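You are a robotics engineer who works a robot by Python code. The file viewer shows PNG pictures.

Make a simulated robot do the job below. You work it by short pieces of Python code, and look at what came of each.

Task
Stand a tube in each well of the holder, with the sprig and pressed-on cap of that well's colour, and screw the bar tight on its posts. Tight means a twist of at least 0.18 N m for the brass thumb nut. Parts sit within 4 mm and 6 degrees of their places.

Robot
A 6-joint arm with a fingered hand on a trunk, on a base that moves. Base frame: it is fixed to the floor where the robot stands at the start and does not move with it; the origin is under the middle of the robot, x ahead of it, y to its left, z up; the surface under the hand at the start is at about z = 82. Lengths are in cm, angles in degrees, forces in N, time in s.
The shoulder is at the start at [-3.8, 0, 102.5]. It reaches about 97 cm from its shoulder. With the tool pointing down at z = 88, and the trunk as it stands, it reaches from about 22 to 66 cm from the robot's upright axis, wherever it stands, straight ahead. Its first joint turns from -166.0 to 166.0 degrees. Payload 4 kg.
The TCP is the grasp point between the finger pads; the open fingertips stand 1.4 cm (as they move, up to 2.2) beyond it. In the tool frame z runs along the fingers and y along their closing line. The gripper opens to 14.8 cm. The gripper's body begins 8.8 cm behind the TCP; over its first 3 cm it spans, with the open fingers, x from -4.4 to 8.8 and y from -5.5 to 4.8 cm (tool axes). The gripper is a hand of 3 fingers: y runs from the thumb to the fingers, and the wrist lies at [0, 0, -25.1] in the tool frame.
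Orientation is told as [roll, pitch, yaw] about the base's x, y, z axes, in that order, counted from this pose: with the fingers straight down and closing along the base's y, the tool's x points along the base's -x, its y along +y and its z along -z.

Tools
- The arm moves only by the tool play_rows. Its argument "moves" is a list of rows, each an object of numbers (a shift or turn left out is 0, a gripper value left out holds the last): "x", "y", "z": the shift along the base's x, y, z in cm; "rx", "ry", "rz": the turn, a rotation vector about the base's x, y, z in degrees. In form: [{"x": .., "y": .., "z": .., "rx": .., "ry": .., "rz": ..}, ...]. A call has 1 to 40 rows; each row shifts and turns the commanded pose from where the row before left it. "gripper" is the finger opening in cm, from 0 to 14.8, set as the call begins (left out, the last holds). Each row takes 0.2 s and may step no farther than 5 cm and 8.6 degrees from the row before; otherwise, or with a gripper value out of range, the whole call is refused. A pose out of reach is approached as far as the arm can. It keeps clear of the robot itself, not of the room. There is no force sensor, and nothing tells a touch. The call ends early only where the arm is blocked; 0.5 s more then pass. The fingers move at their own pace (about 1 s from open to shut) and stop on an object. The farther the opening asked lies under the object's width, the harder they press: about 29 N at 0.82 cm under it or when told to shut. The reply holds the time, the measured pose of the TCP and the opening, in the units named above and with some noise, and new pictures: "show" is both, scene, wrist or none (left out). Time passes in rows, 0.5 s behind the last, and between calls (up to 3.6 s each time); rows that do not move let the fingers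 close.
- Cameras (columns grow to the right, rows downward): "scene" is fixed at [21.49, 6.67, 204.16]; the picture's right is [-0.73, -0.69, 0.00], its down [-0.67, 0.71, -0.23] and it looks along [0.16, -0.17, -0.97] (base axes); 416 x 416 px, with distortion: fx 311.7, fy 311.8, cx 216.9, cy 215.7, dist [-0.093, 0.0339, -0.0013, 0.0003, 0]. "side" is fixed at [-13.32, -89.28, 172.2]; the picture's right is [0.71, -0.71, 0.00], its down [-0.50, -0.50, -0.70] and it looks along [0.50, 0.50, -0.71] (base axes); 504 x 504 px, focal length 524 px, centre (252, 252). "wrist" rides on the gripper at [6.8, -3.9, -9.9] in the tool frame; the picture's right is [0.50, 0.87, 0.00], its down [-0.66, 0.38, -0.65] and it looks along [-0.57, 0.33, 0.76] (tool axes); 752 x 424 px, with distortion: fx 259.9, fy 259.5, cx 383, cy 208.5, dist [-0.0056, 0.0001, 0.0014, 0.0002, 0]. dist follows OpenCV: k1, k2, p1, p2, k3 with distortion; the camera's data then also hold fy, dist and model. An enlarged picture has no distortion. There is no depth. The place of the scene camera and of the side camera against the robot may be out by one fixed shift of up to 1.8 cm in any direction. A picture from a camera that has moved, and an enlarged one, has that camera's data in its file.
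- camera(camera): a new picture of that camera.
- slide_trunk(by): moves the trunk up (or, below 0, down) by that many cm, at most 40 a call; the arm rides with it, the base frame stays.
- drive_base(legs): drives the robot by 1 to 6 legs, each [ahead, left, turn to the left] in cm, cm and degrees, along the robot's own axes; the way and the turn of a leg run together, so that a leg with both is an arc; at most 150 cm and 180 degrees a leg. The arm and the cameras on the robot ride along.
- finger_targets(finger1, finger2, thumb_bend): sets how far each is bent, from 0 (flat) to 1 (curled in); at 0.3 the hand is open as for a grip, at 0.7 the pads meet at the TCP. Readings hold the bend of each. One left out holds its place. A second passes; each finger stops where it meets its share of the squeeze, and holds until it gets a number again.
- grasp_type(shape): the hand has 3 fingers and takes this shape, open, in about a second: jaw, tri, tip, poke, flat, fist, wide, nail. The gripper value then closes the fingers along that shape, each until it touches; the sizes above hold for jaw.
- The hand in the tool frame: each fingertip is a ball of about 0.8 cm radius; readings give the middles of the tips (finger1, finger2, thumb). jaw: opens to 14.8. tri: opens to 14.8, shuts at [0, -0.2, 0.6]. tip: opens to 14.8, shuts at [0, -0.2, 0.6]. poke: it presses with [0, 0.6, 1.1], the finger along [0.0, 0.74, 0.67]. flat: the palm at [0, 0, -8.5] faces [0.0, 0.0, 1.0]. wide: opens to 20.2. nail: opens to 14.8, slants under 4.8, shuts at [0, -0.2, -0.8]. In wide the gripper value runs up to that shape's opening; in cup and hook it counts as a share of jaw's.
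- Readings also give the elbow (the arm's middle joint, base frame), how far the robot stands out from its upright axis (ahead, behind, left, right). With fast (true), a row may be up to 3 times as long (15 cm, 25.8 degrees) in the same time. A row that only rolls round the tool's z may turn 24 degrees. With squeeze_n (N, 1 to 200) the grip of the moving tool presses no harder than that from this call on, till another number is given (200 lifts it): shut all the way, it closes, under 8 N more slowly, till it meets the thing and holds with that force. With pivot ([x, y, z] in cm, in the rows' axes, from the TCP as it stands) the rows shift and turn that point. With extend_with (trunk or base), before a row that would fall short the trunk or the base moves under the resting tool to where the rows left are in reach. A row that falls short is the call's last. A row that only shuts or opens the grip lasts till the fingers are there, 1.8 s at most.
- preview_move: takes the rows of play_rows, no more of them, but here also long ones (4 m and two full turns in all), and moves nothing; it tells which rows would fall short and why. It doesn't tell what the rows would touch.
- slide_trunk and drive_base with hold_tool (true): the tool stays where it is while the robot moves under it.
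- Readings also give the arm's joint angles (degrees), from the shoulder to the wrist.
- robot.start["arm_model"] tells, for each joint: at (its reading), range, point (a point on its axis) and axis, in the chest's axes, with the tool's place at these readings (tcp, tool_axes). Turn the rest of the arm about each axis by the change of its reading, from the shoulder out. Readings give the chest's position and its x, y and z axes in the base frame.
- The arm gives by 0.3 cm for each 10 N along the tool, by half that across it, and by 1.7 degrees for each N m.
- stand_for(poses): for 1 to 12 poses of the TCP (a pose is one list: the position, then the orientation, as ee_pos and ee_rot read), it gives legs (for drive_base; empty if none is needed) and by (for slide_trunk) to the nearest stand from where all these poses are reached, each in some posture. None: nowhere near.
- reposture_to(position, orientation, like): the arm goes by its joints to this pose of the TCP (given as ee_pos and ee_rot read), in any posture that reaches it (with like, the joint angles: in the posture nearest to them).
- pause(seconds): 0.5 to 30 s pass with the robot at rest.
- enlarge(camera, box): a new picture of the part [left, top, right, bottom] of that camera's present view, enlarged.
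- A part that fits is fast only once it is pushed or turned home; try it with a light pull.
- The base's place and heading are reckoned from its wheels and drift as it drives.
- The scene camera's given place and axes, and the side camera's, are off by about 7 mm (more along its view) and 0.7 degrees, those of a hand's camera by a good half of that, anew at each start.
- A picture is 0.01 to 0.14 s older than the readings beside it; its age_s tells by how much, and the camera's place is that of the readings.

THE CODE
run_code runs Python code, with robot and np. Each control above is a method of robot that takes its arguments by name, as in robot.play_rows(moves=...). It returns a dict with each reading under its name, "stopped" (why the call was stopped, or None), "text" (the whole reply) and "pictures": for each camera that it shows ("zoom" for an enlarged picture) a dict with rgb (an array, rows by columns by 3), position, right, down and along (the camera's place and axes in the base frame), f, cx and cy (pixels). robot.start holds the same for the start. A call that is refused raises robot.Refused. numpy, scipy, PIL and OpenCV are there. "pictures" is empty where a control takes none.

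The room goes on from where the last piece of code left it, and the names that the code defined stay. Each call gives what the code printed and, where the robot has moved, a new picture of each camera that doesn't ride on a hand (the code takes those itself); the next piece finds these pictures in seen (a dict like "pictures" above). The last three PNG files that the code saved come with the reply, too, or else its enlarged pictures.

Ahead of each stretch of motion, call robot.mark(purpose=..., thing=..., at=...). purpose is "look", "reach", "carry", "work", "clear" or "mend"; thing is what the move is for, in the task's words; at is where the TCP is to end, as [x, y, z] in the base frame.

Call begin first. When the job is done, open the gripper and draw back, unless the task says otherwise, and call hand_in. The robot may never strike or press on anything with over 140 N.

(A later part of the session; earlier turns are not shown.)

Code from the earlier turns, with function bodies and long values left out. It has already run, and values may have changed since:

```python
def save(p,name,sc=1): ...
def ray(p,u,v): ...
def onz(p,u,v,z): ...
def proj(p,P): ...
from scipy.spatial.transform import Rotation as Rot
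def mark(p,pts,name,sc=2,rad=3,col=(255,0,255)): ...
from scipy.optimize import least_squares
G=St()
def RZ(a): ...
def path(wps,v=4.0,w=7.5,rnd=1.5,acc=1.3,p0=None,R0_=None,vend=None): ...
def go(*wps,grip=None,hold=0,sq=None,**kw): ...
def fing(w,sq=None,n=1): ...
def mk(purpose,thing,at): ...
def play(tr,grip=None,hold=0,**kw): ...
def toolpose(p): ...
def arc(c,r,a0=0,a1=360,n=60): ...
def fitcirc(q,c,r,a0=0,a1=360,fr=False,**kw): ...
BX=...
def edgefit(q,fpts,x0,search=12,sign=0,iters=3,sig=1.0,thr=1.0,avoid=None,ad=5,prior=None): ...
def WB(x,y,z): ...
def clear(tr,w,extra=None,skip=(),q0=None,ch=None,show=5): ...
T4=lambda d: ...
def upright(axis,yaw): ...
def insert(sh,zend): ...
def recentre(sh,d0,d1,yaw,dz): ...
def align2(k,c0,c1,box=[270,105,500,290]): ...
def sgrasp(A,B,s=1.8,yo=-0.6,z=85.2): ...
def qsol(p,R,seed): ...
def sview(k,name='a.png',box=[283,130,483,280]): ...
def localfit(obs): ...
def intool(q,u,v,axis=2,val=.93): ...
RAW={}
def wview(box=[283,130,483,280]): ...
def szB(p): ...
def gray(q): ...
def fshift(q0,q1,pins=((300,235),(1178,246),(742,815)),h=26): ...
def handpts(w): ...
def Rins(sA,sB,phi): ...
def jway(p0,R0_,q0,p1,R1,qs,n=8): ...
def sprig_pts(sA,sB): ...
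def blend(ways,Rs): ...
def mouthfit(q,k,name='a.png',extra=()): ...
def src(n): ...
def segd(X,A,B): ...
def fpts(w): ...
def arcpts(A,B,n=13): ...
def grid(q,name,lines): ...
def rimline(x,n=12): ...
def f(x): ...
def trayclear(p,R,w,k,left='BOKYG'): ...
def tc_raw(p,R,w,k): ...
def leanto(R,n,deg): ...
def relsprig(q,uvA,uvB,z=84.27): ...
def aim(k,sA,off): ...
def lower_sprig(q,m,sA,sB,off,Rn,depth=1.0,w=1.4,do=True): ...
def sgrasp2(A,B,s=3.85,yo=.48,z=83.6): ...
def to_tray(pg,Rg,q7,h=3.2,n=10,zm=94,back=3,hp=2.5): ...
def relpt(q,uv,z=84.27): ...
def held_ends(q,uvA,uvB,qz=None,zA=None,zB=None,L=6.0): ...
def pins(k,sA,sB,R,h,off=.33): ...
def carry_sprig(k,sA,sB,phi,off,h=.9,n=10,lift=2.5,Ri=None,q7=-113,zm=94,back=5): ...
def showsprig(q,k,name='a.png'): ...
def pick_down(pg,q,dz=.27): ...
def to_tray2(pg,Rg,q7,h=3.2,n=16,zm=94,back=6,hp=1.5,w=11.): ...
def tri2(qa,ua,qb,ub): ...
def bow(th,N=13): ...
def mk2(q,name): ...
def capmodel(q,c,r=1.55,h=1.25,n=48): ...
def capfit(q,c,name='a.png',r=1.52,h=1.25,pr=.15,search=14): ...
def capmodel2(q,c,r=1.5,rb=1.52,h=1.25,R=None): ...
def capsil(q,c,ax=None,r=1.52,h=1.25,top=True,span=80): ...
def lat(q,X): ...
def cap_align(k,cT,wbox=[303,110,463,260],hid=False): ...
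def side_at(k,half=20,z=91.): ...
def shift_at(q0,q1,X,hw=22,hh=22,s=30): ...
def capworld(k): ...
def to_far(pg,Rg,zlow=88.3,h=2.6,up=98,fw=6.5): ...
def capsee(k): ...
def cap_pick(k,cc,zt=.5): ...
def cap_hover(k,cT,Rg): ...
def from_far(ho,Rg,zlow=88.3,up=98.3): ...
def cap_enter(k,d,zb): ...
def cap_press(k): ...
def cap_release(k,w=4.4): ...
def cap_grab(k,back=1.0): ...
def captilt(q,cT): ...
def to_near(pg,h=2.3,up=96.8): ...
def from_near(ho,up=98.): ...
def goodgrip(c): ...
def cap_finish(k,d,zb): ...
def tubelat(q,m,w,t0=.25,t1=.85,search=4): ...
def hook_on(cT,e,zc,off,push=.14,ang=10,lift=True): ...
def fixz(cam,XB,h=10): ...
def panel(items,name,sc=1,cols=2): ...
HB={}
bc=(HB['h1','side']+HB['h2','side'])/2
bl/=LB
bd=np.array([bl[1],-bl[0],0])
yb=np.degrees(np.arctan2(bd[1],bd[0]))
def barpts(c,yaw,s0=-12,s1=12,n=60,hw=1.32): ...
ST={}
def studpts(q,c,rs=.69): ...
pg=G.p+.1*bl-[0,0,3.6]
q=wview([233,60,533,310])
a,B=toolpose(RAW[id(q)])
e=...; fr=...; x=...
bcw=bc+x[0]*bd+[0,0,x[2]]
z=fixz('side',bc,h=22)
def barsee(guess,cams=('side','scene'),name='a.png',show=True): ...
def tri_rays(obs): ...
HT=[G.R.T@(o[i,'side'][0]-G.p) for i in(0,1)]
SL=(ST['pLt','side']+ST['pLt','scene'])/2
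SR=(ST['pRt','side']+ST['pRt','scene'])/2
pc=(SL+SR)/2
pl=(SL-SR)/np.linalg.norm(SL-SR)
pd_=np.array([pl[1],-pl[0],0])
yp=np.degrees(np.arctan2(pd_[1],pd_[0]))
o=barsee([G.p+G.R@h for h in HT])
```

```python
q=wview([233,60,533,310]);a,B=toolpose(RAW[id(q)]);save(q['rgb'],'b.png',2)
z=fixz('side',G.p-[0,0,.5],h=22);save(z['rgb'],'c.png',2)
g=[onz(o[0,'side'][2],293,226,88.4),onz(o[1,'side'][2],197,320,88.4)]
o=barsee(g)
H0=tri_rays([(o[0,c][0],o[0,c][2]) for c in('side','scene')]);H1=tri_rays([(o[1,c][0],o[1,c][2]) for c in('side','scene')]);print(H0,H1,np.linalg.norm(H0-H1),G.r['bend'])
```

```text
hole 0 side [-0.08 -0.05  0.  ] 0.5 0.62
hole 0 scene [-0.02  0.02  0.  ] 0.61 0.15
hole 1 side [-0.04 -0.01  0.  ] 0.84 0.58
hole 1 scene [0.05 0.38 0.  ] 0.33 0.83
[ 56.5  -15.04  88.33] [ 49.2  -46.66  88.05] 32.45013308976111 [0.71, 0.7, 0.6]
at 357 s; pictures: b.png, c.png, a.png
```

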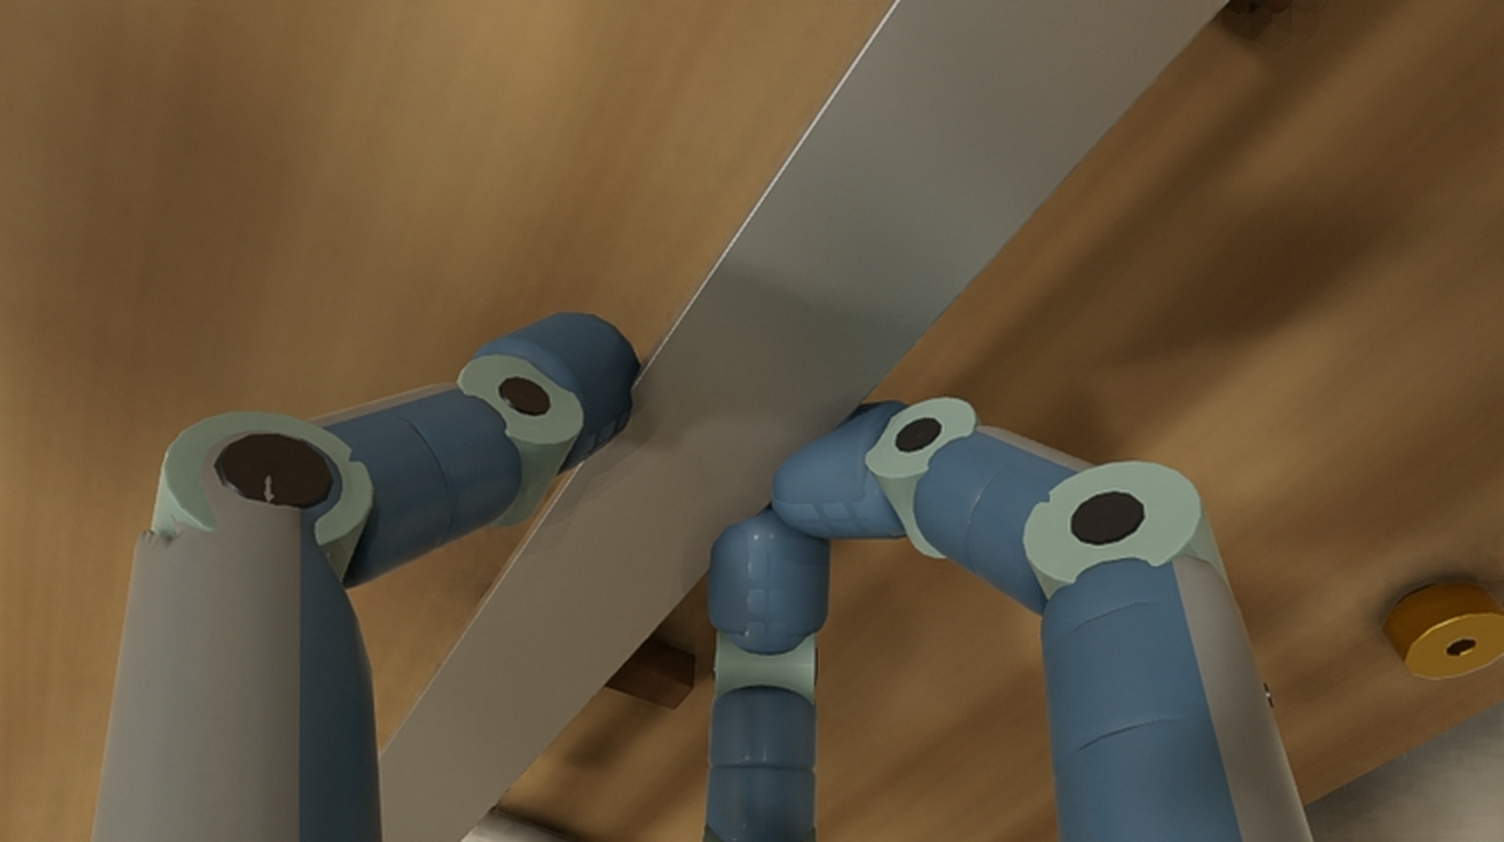

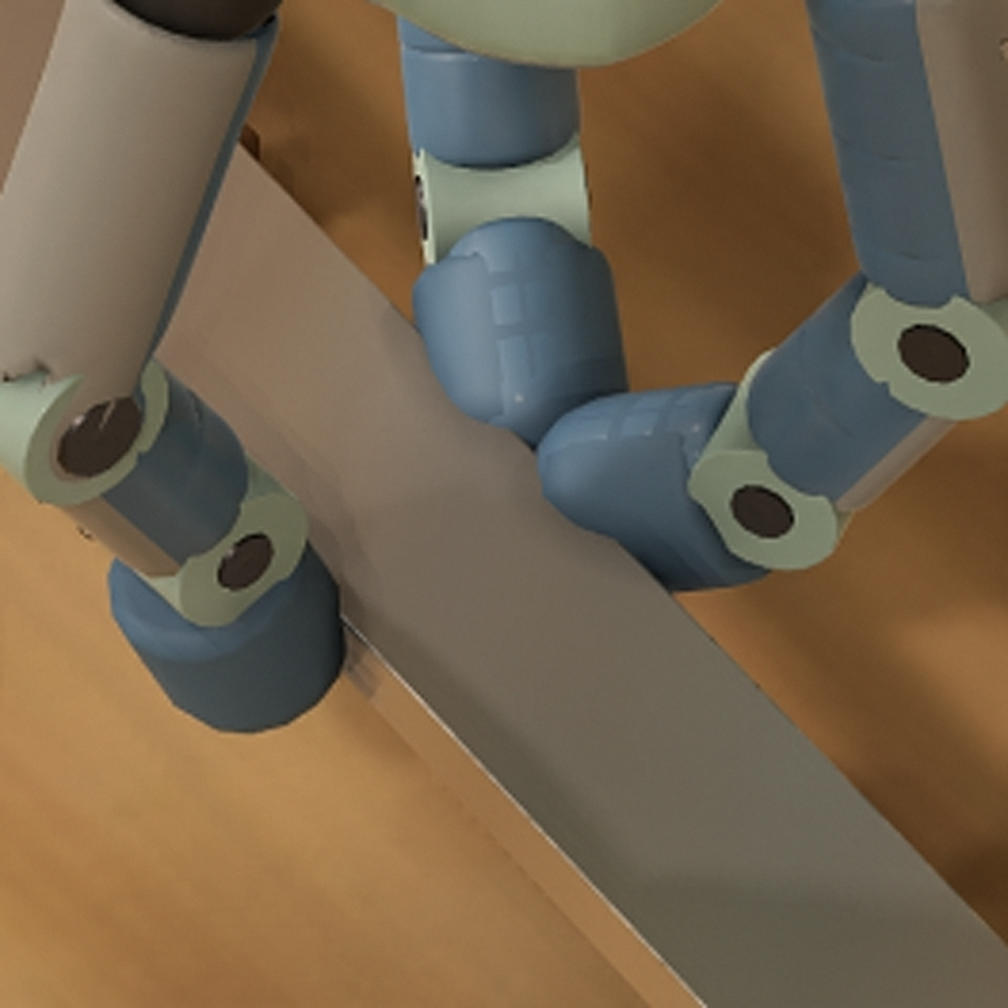

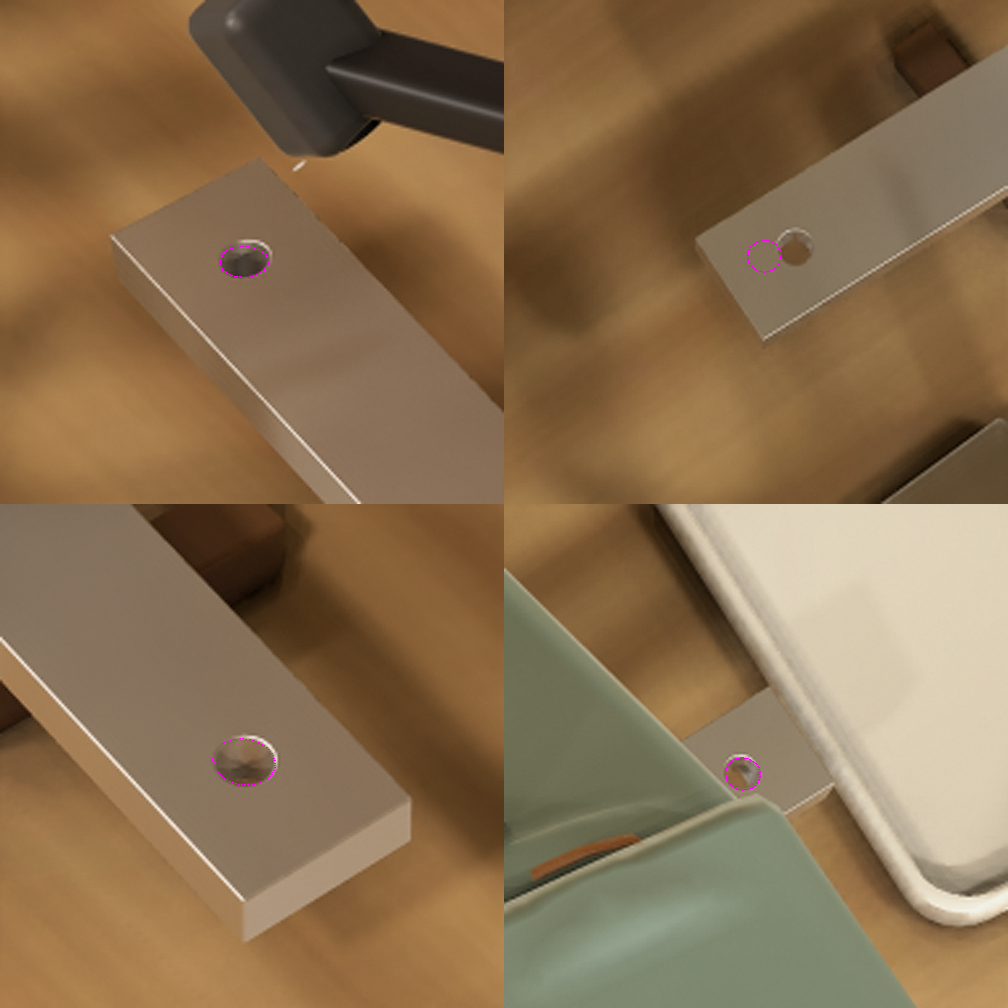

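```python
k_=416/504
def trip(*obs):
    A=np.zeros((3,3));b=np.zeros(3)
    for q_,u,v in obs:
        o_,d=ray(q_,u,v);M=np.eye(3)-np.outer(d,d);A+=M;b+=M@o_
    return np.linalg.solve(A,b)
H0=trip((o[0,'side'][2],246,258),(o[0,'scene'][2],291*k_,246*k_));H1=trip((o[1,'side'][2],246,257),(o[1,'scene'][2],237*k_,268*k_))
print(H0,H1,np.linalg.norm(H0-H1),'yaw',-np.degrees(np.arctan2(*(H0-H1)[:2])),'centre',(H0+H1)/2,G.p)
# roll from the end corners of the right end in the side picture
qs=o[1,'side'][2];l=(H0-H1)/np.linalg.norm(H0-H1);d0=np.cross(l,[0,0,1]);d0/=np.linalg.norm(d0)
def res(x):
    d=Rot.from_rotvec(l*x[0]).apply(d0);n=np.cross(d,l);e=H1-l*x[1]
    return np.r_[proj(qs,e-x[2]*d)-[245,396],proj(qs,e+x[2]*d)-[410,296],proj(qs,e-x[2]*d-x[3]*n)-[245,437],proj(qs,e+x[2]*d-x[3]*n)-[410,334]]
so=least_squares(res,[0,1.7,1.3,1]);print(np.degrees(so.x[0]),so.x[1:],so.fun.round(1))
```

```text
[ 56.   -15.58  88.98] [ 49.25 -46.67  88.04] 31.83021453196568 yaw -12.259376139509843 centre [ 52.62 -31.13  88.51] [ 53.92 -31.04  88.55]
-8.445172388499463 [1.79 1.35 0.87] [-0.8  2.4 -0.7  0.2 -0.1 -0.6 -1.   0.6]
at 357 s; pictures: none, as the robot has not moved
```

```python
cT=G.R.T@((H0+H1)/2-G.p);Rn=RZ(3.2)@G.R;pn=bc-Rn@cT+[0,0,.12];print(pn)
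mk('mend','bar',pn)
go((pn+[0,0,1.0],Rn,1.0),(pn,None,.5),rnd=.3)
fing(6.4)
o=barsee([HB['h1','side'],HB['h2','side']])
q=wview([233,60,533,310]);a,B=toolpose(RAW[id(q)]);save(q['rgb'],'b.png',1);print(G.r['fingertips'],G.r['bend'])
```

```text
[ 54.74 -30.86  85.65]
t 359.0 pos [54.54, -30.91, 85.63] err [-0.2  -0.05 -0.02] [-0.02 -0.2  -0.44] w 3.07 q [21.9, 25.2, 0.0, 96.4, 5.6, 48.2, -19.0]  
t 360.3 pos [54.53, -30.91, 85.63] err [-0.21 -0.05 -0.02] [-0.02 -0.2  -0.44] w 6.4 q [21.9, 25.2, 0.0, 96.4, 5.6, 48.2, -19.0]  
hole 0 side [ 0.2  -0.02  0.  ] 0.26 0.9
hole 0 scene [0.14 0.02 0.  ] 0.18 0.57
hole 1 side [-0.44  0.09  0.  ] 0.43 0.8
hole 1 scene [-0.47  0.13  0.  ] 0.46 0.45
[[3.46, 2.14, 0.6], [-3.43, 1.93, 0.61], [-0.04, -3.95, 0.6]] [0.53, 0.53, 0.53]
at 360 s; pictures: scene, side, a.png, b.png
```

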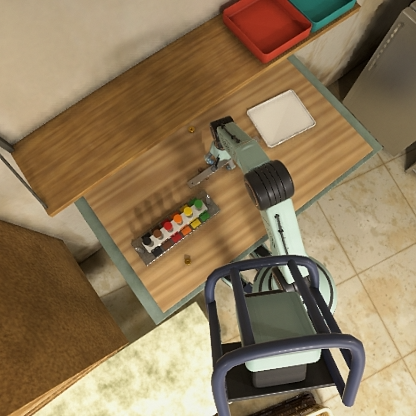

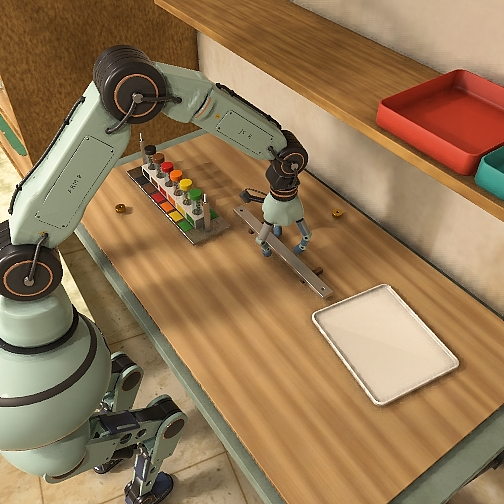

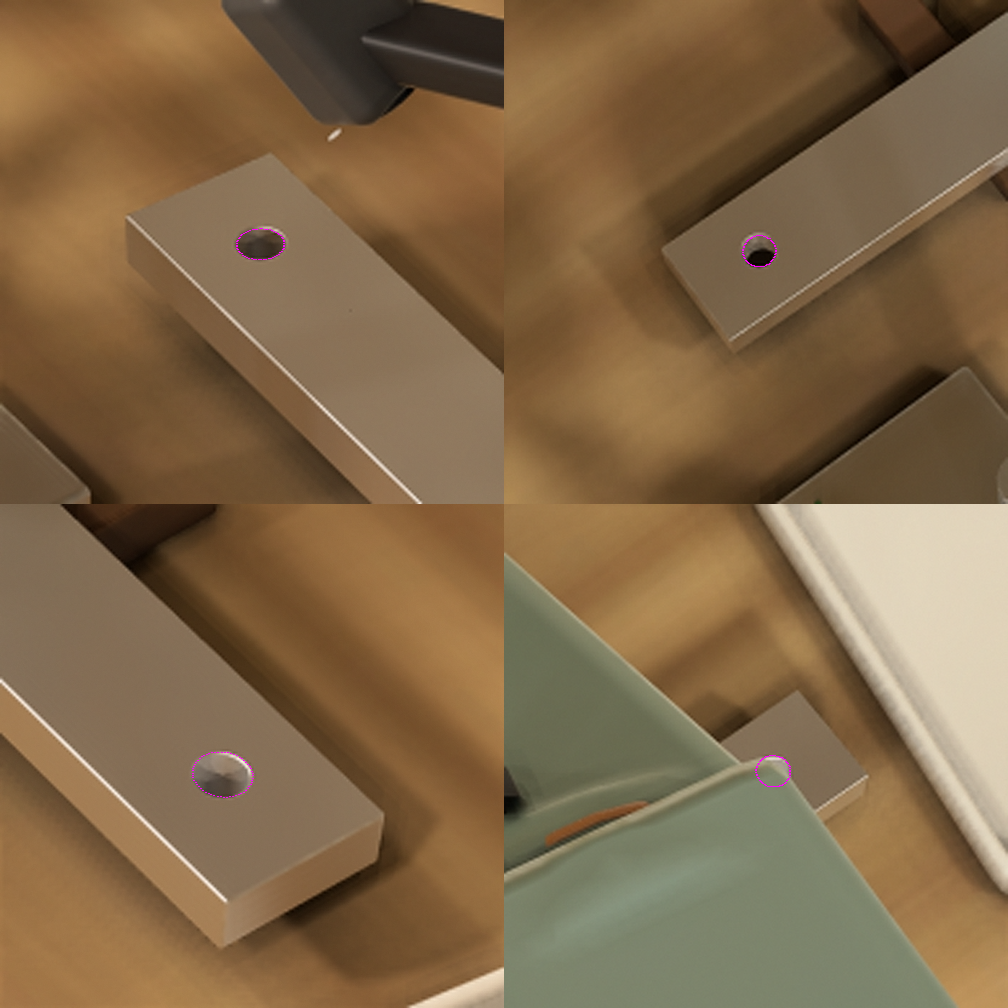

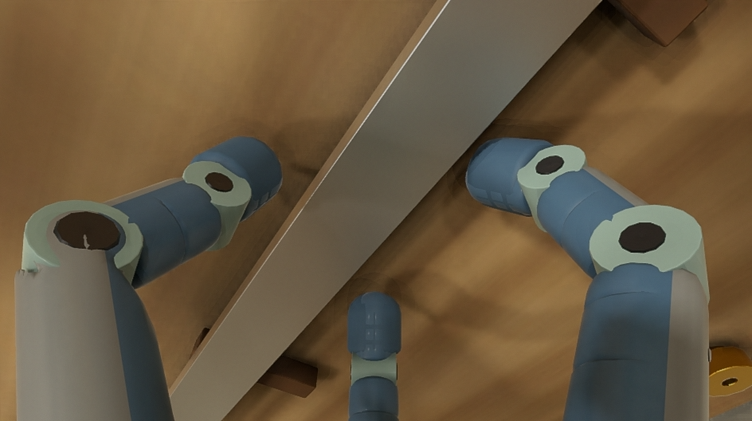

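```python
h1_,h2_=o[0,'side'][0],o[1,'side'][0];bc=(h1_+h2_)/2;bl=(h1_-h2_)/np.linalg.norm(h1_-h2_);bd=np.array([bl[1],-bl[0],0]);yb=np.degrees(np.arctan2(bd[1],bd[0]));print(bc,yb)
qs=o[1,'side'][2]
x,e,fr,E=edgefit(qs,lambda x:barpts(bc+x[0]*bd,yb,s0=-17.4,s1=-13,hw=x[1]),[0,1.33],search=6,thr=.5,sig=1.2);print('side hw',x,e,fr)
HW=x[1]
x,e,fr,E=edgefit(q,lambda x:barpts(bc+x[0]*bd+[0,0,x[2]],yb+x[1],s0=-15,s1=7,hw=HW),[-.12,0,0],search=8,thr=1.,sig=.8,prior=np.array([2,5,1]));print(x,e,fr)
bcw=bc+x[0]*bd+[0,0,x[2]];tb=B.T@(bcw-a);dy=np.degrees(np.arctan2(*(B.T@(RZ(yb+x[1])@[0,1,0]))[[1,0]]));print('bar in tool',tb,'yaw in tool',dy,'pic-cmd',a-G.p)
mark(q,barpts(bcw,yb+x[1],s0=-15,s1=7,hw=HW)[0],'a.png',rad=1)
```

```text
[ 53.34 -30.99  85.49] -10.226761081130977
side hw [-0.01  1.36] 0.007596344984098715 1.0
[ 0.15 -0.1   0.  ] 0.2329539136346533 0.7
bar in tool [-0.23 -1.04  0.2 ] yaw in tool 4.364638809200707 pic-cmd [-0.2  -0.04  0.05]
at 360 s; pictures: a.png
```

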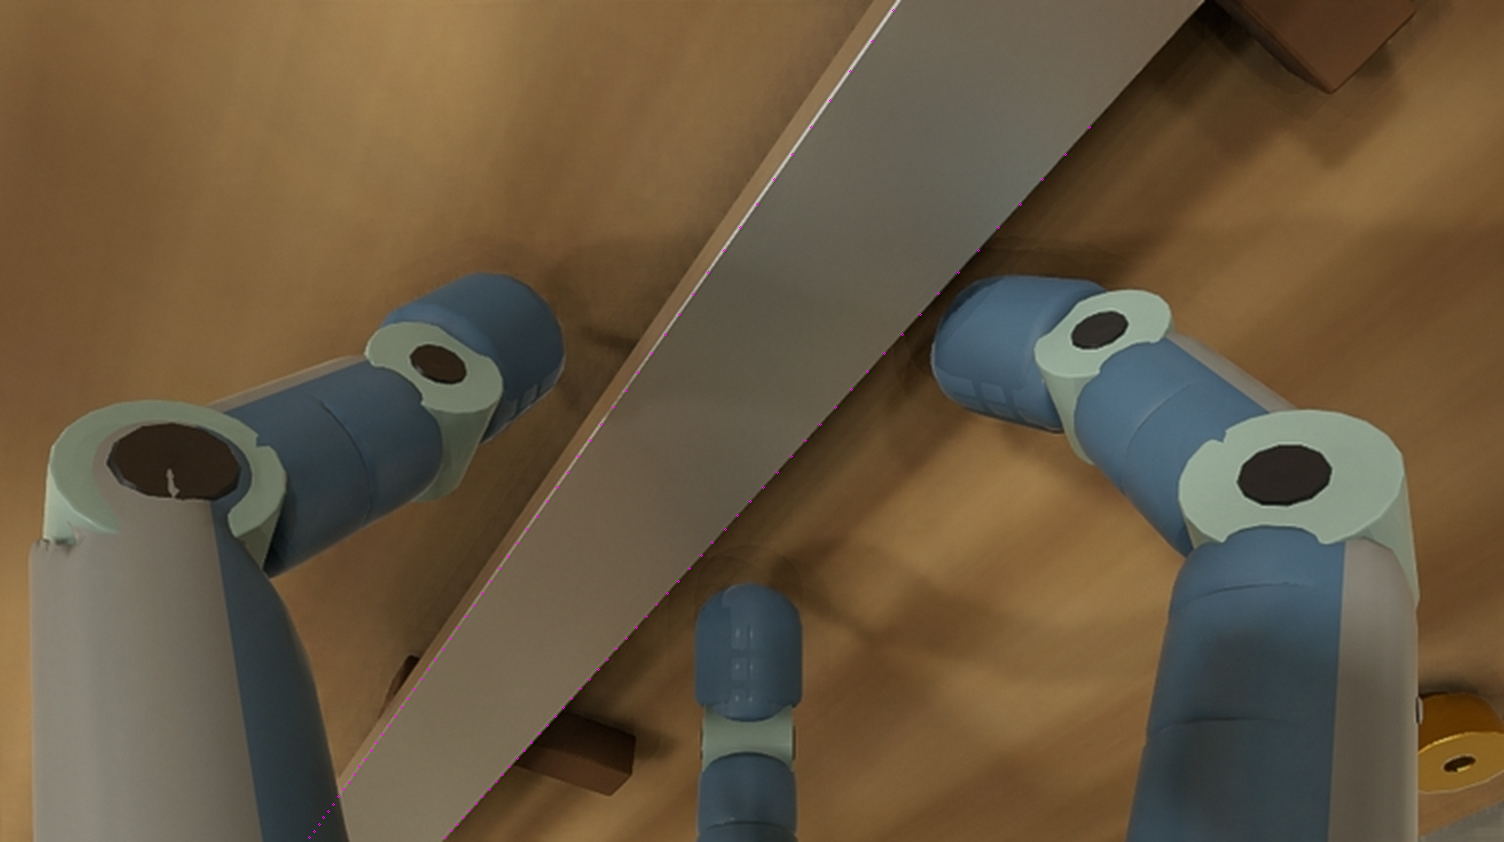

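```python
Rn=RZ(-dy)@G.R;pn=G.p+G.R@np.r_[tb[:2],0]-Rn@[-.05,-.36,0];pn[2]=85.42;print(pn-G.p)
mk('mend','bar',pn)
play(path([(pn,Rn,.5)]))
def ftar(f1,f2,th):
    r=robot.finger_targets(finger1=f1,finger2=f2,thumb_bend=th);G.r=r;G.log.append((G.p,G.R,{k:v for k,v in r.items() if k!='pictures'}));print(r['time_s'],r['ee_pos'],r['bend'],r['fingertips'],r['gripper_width'],r['stopped']);return r
q=wview([233,60,533,310]);a,B=toolpose(RAW[id(q)])
def barfit(q,c,yaw,name='a.png',search=8):
    a,B=toolpose(RAW[id(q)]);d=RZ(yaw)@[1,0,0]
    x,e,fr,E=edgefit(q,lambda x:barpts(c+x[0]*d+[0,0,x[2]],yaw+x[1],s0=-15,s1=7,hw=HW),[0.01,0.01,0.01],search=search,thr=1.,sig=.8,prior=np.array([2,5,1]))
    cw=c+x[0]*d+[0,0,x[2]];tb=B.T@(cw-a);dy=np.degrees(np.arctan2(*(B.T@(RZ(yaw+x[1])@[0,1,0]))[[1,0]]));print(x,round(e,2),fr,'bar in tool',tb,'yaw in tool',round(dy,2),'pic-cmd',a-G.p)
    mark(q,barpts(cw,yaw+x[1],s0=-15,s1=7,hw=HW)[0],name,rad=1);return tb,dy
tb,dy=barfit(q,bc,yb)
if abs(tb[1]+.36)<.25 and abs(dy)<1:
    r=ftar(.572,.572,.65)
    o=barsee([h1_,h2_],name='c.png')
    q=wview([233,60,533,310]);tb,dy=barfit(q,bc,yb,'b.png')
```

```text
[-0.69 -0.14 -0.23]
t 361.6 pos [53.77, -30.81, 85.55] err [-0.28  0.19  0.13] [ 0.06 -0.21 -0.27] w 6.42 q [22.3, 24.6, 0.0, 97.8, 5.7, 47.4, -15.4]  
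[-0.07 -0.13  0.14] 0.23 0.7 bar in tool [-0.21 -0.45 -0.1 ] yaw in tool 0.18 pic-cmd [-0.3   0.15  0.12]
362.9 [53.76, -30.82, 85.53] [0.56, 0.56, 0.66] [[2.8, 1.97, 0.67], [-2.82, 1.91, 0.6], [0.0, -1.76, 0.77]] 3.21 None
hole 0 side [ 0.26 -0.03  0.  ] 0.33 0.88
hole 0 scene [0.2  0.01 0.  ] 0.19 0.65
hole 1 side [ 0.49 -0.07  0.  ] 0.46 0.73
hole 1 scene [ 0.43 -0.04  0.  ] 0.23 0.73
[0.01 0.23 0.45] 0.01 0.4166666666666667 bar in tool [-0.2  -0.36 -0.42] yaw in tool -0.17 pic-cmd [-0.31  0.14  0.1 ]
at 363 s; pictures: scene, side, a.png, c.png, b.png
```

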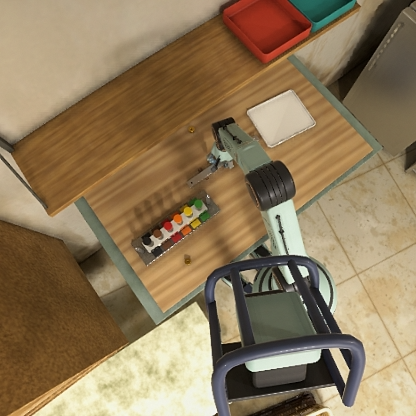

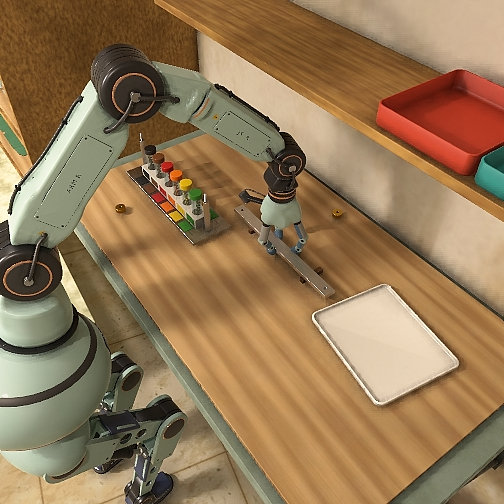

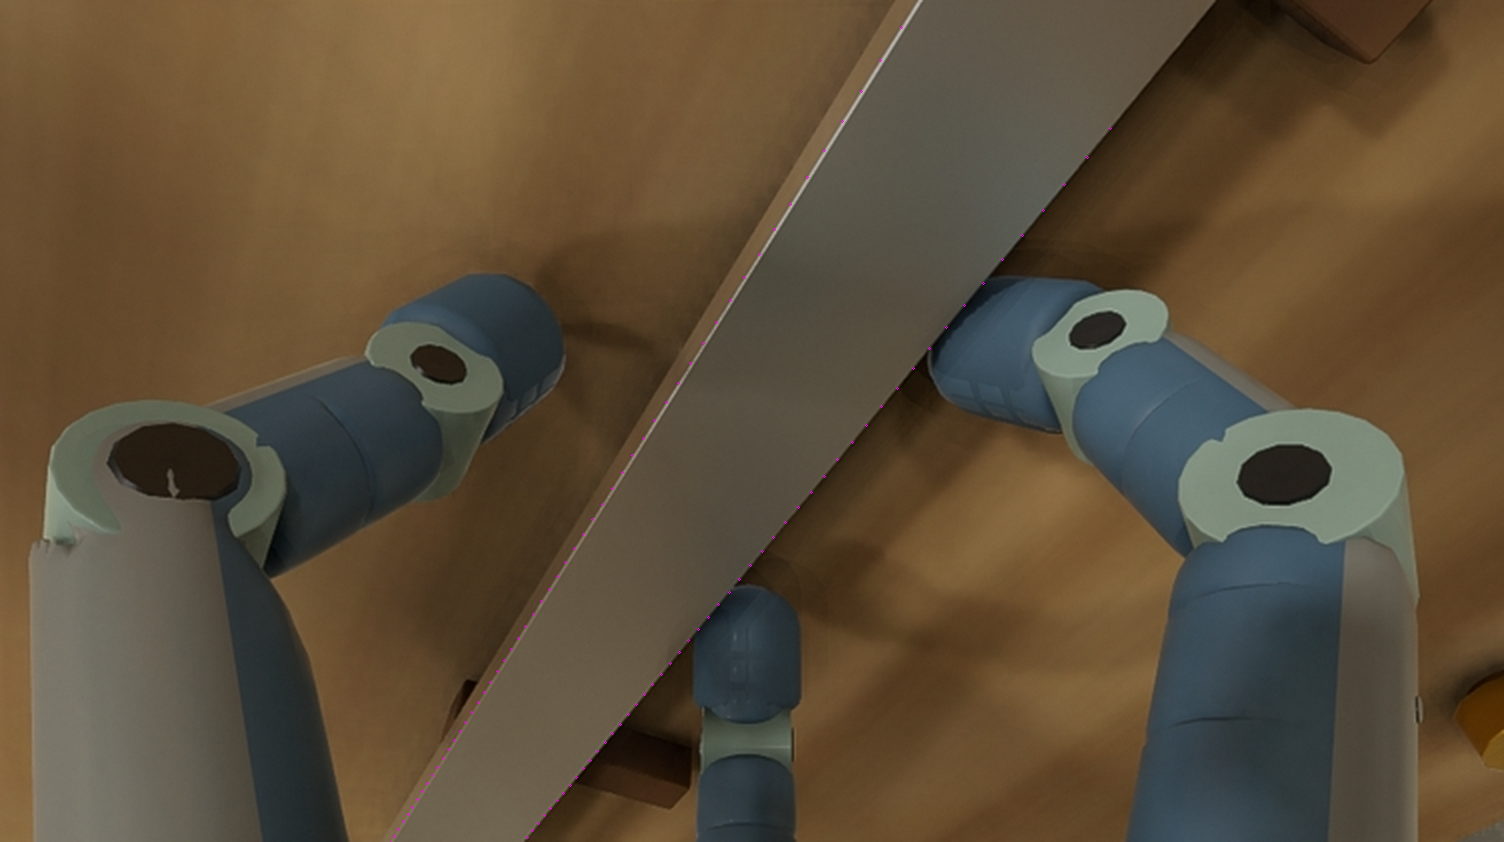

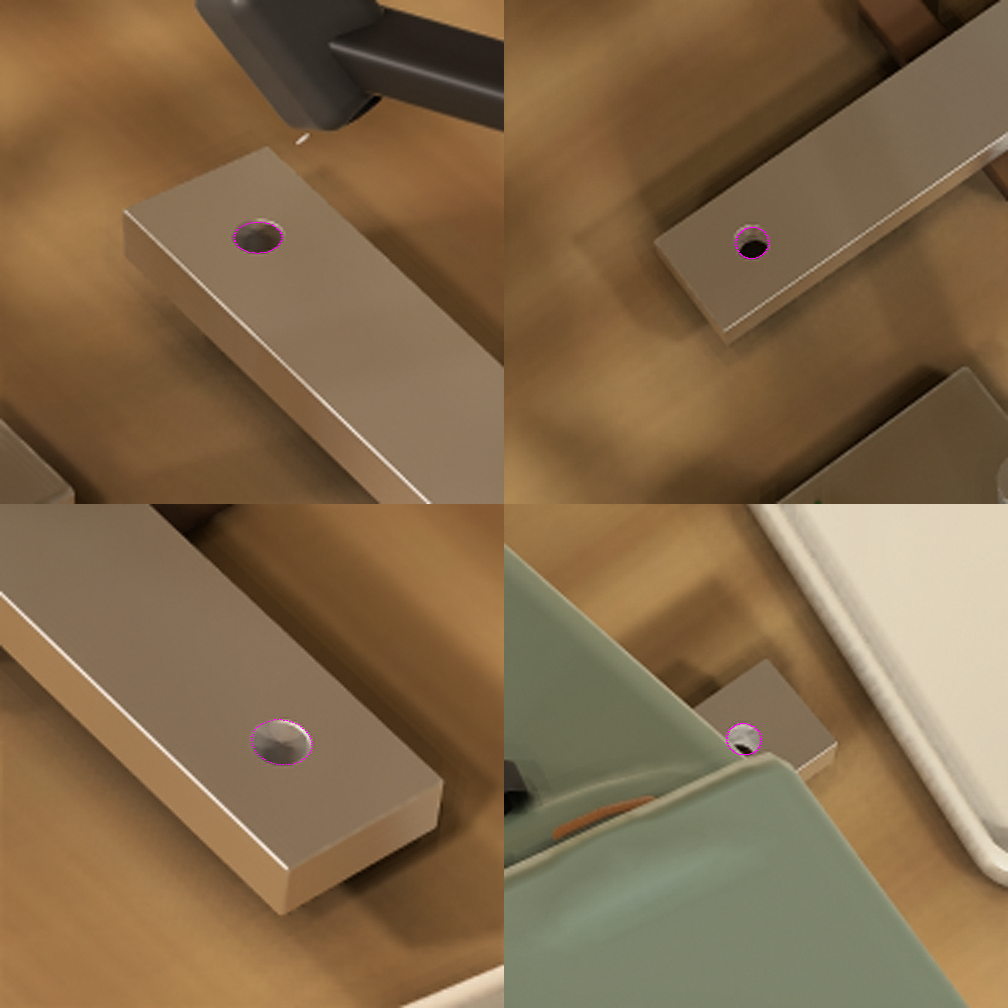

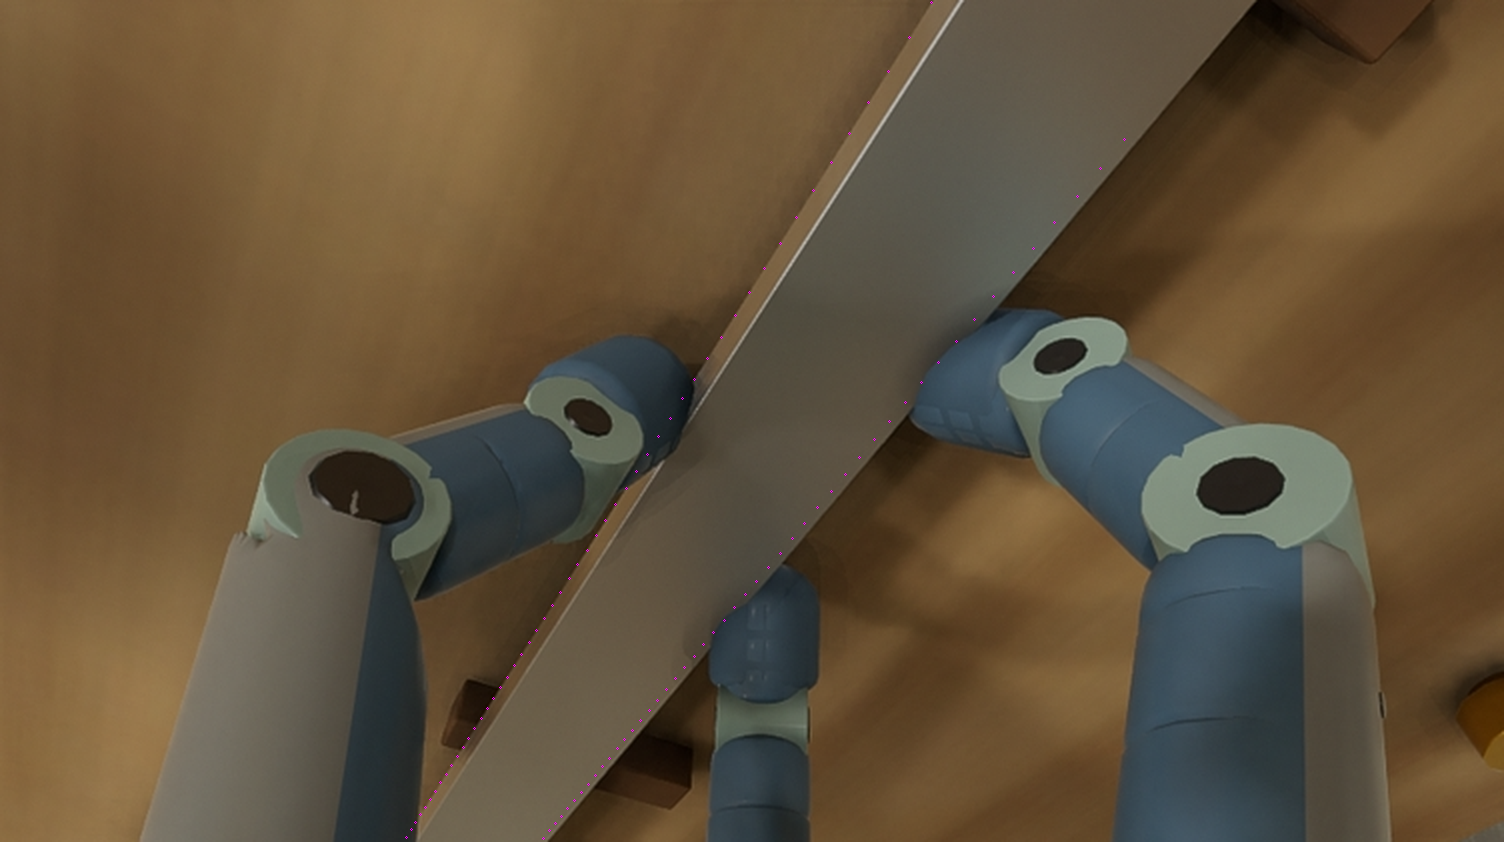

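```python
h1_,h2_=o[0,'side'][0],o[1,'side'][0]
HT=[G.R.T@(h-G.p) for h in(h1_,h2_)];print(HT)
mk('carry','bar',pc+.1*pd_-[0,0,1.1])
go((G.p+[0,0,1.2],None,.8),(G.p+[0,0,3]-.5*bd,None,1.2),rnd=.4)
print(G.r['fingertips'],G.r['bend'])
o=barsee([G.p+G.R@h for h in HT])
H0=tri_rays([(o[0,c][0],o[0,c][2]) for c in('side','scene')]);H1=tri_rays([(o[1,c][0],o[1,c][2]) for c in('side','scene')]);print(H0,H1,np.linalg.norm(H0-H1))
q=wview([233,60,533,310]);save(q['rgb'],'b.png',1)
z=fixz('side',G.p-[0,0,.5],h=22);save(z['rgb'],'c.png',1)
```

```text
[array([15.82, -0.33, -0.07]), array([-16.01,  -0.32,  -0.07])]
t 364.1 pos [53.43, -30.87, 88.64] err [-0.13  0.04  0.22] [ 0.06 -0.21 -0.27] w 3.21 q [22.7, 21.4, 0.0, 97.4, 5.6, 51.0, -15.4]  
[[2.8, 1.97, 0.67], [-2.82, 1.91, 0.6], [0.0, -1.76, 0.77]] [0.56, 0.56, 0.66]
hole 0 side [0.27 0.04 0.  ] 0.29 0.9
hole 0 scene [ 0.14 -0.04  0.  ] 0.23 0.73
hole 1 side [ 0.18 -0.01  0.  ] 0.62 0.75
hole 1 scene [ 0.06 -0.09  0.  ] 0.24 0.57
[ 56.08 -15.31  88.58] [ 50.57 -46.69  88.6 ] 31.865141228878922
at 364 s; pictures: scene, side, a.png, b.png, c.png
```

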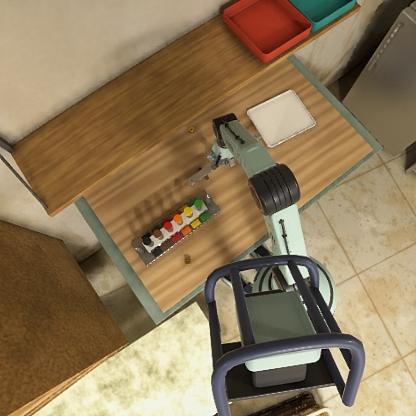

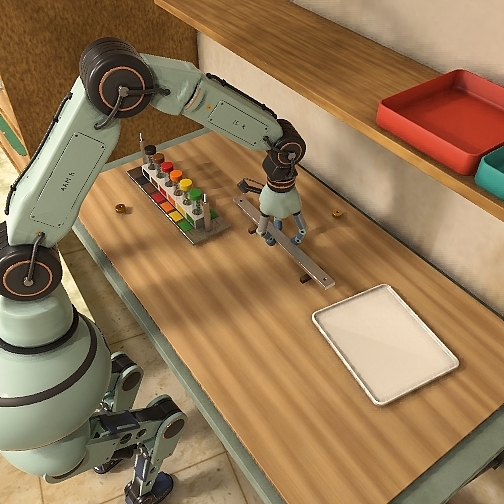

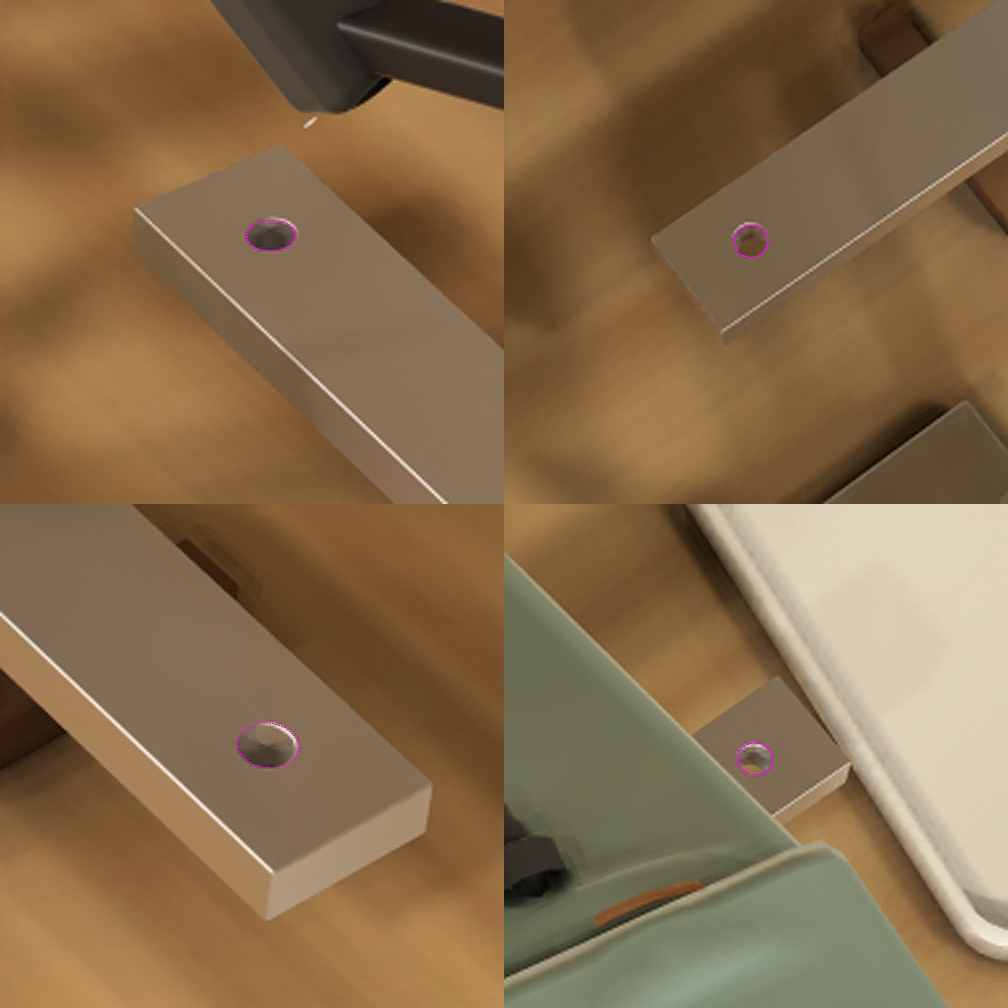

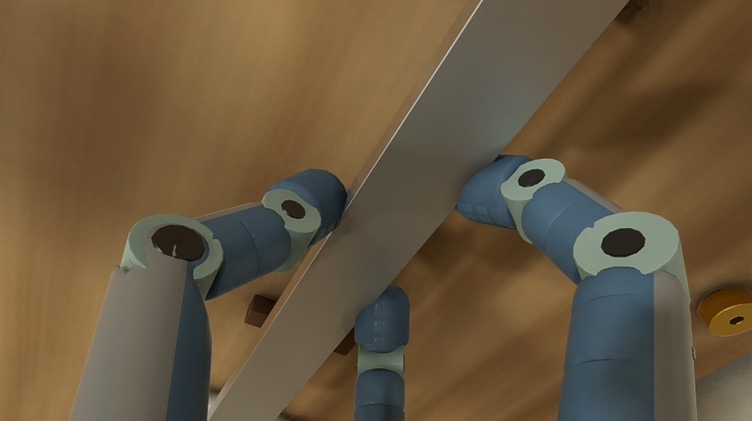

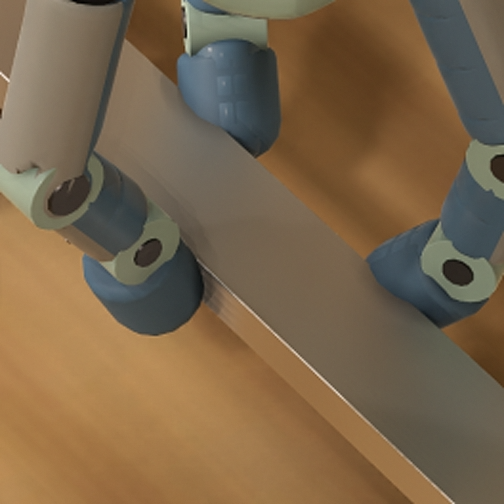

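```python
TB=.95
def barpose(L,R_,HT):
    "tool pose that puts the two holes (top face) at L and toward R_, bar not rolled"
    u=(L-R_)/np.linalg.norm(L-R_);ut=(HT[0]-HT[1])/np.linalg.norm(HT[0]-HT[1])
    def fr(u,z): y=np.cross(z,u);y/=np.linalg.norm(y);return np.c_[u,y,np.cross(u,y)]
    R=fr(u,np.array([0,0,-1.]))@fr(ut,np.array([0,0,1.])).T
    return L-R@HT[0],R
HT=[G.R.T@(h-G.p-[-.1,0,.05]) for h in(H0,H1)];print(HT)
ph,Rh=barpose(SL+[0,0,TB+.5],SR+[0,0,TB+1.2],HT);ph=ph+[.1,0,0];print(ph,Rh.round(3))
p0=G.p-3.2*bd+[0,0,4.5];p1=G.p-4.6*bd+3*bl;p1[2]=98.9;p2=ph+1.0*pd_-6*pl;p2[2]=99.3
tr=path([(p0,None,2.5),(p1,None,3),(p2,Rh,3.4),(ph+[0,0,1.5],None,2),(ph,None,.7)],rnd=1.2,acc=1.0)
ex=np.array([[*(HT[0]+(HT[1]-HT[0])*s+[0,y,.45]),.55] for s in np.linspace(-.04,1.04,50) for y in(-.8,0,.8)])
G.shape='jaw';bb=BX.pop('bar',None)
Q,best,e=clear([(p-[.2,0,0],R) for p,R in tr],3.8,extra=ex,show=8);print([p.round(1) for p,R in tr])
```

```text
[array([15.82, -0.08, -0.11]), array([-16.04,  -0.15,  -0.13])]
[48.67  1.72 97.34] [[ 0.15  0.99 -0.  ]
 [ 0.99 -0.15 -0.02]
 [-0.02 -0.   -1.  ]]
18 rows; ikerr 0.00 far 52.9 qmin [-20.   2.  98.  -5.  51. -16.] qmax [ 24.  21. 107.   5.  61.  31.] dq 5.4 [('studL', (0.41, 17)), ('studR', (1.11, 17)), ('tR', (2.49, 17)), ('postL', (2.5, 17)), ('tO', (2.59, 17)), ('tK', (2.88, 17)), ('tB', (2.98, 17)), ('postR', (3.2, 17))]
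[array([ 53.1, -30.8,  89. ]), array([ 52.2, -30.7,  90.4]), array([ 50.9, -30.3,  92.3]), array([ 50.2, -29.4,  94.7]), array([ 49.8, -28. ,  97.2]), array([ 49.5, -25.7,  98.9]), array([ 49.4, -22.4,  99. ]), array([ 49.3, -19. ,  99. ]), array([ 49.2, -15.7,  99.1]), array([ 49. , -12.4,  99.2]), array([48.9, -9.1, 99.2]), array([48.8, -6. , 99.3]), array([48.7, -3.8, 99.2]), array([48.7, -1.9, 99.1]), array([48.7,  0. , 98.9]), array([48.7,  1.2, 98.4]), array([48.7,  1.6, 97.9]), array([48.7,  1.7, 97.3])]
at 364 s; pictures: none, as the robot has not moved
```

```python
mk('carry','bar',ph-[0,0,2.9])
play(tr);print(G.r['fingertips'])
o=barsee([G.p+G.R@h-[.2,0,0] for h in HT])
q=wview([233,60,533,310]);save(q['rgb'],'b.png',1)
```

```text
t 368.2 pos [48.56, 1.8, 97.33] err [-0.11  0.08 -0.01] [-0.03 -0.4  -0.44] w 3.28 q [-19.9, 6.8, 0.0, 104.2, -5.7, 59.2, 32.0]  
[[2.92, 1.29, 0.63], [-2.75, 1.39, 0.64], [0.07, -2.59, 0.7]]
hole 0 side [-0.13  0.5   0.  ] 0.69 0.15
hole 0 scene [ 0.11 -0.4   0.  ] 0.52 0.15
hole 1 side [-0.06  0.01  0.  ] 0.32 0.15
hole 1 scene [-0.3   0.13  0.  ] 0.32 0.52
at 368 s; pictures: scene, side, a.png, b.png
```

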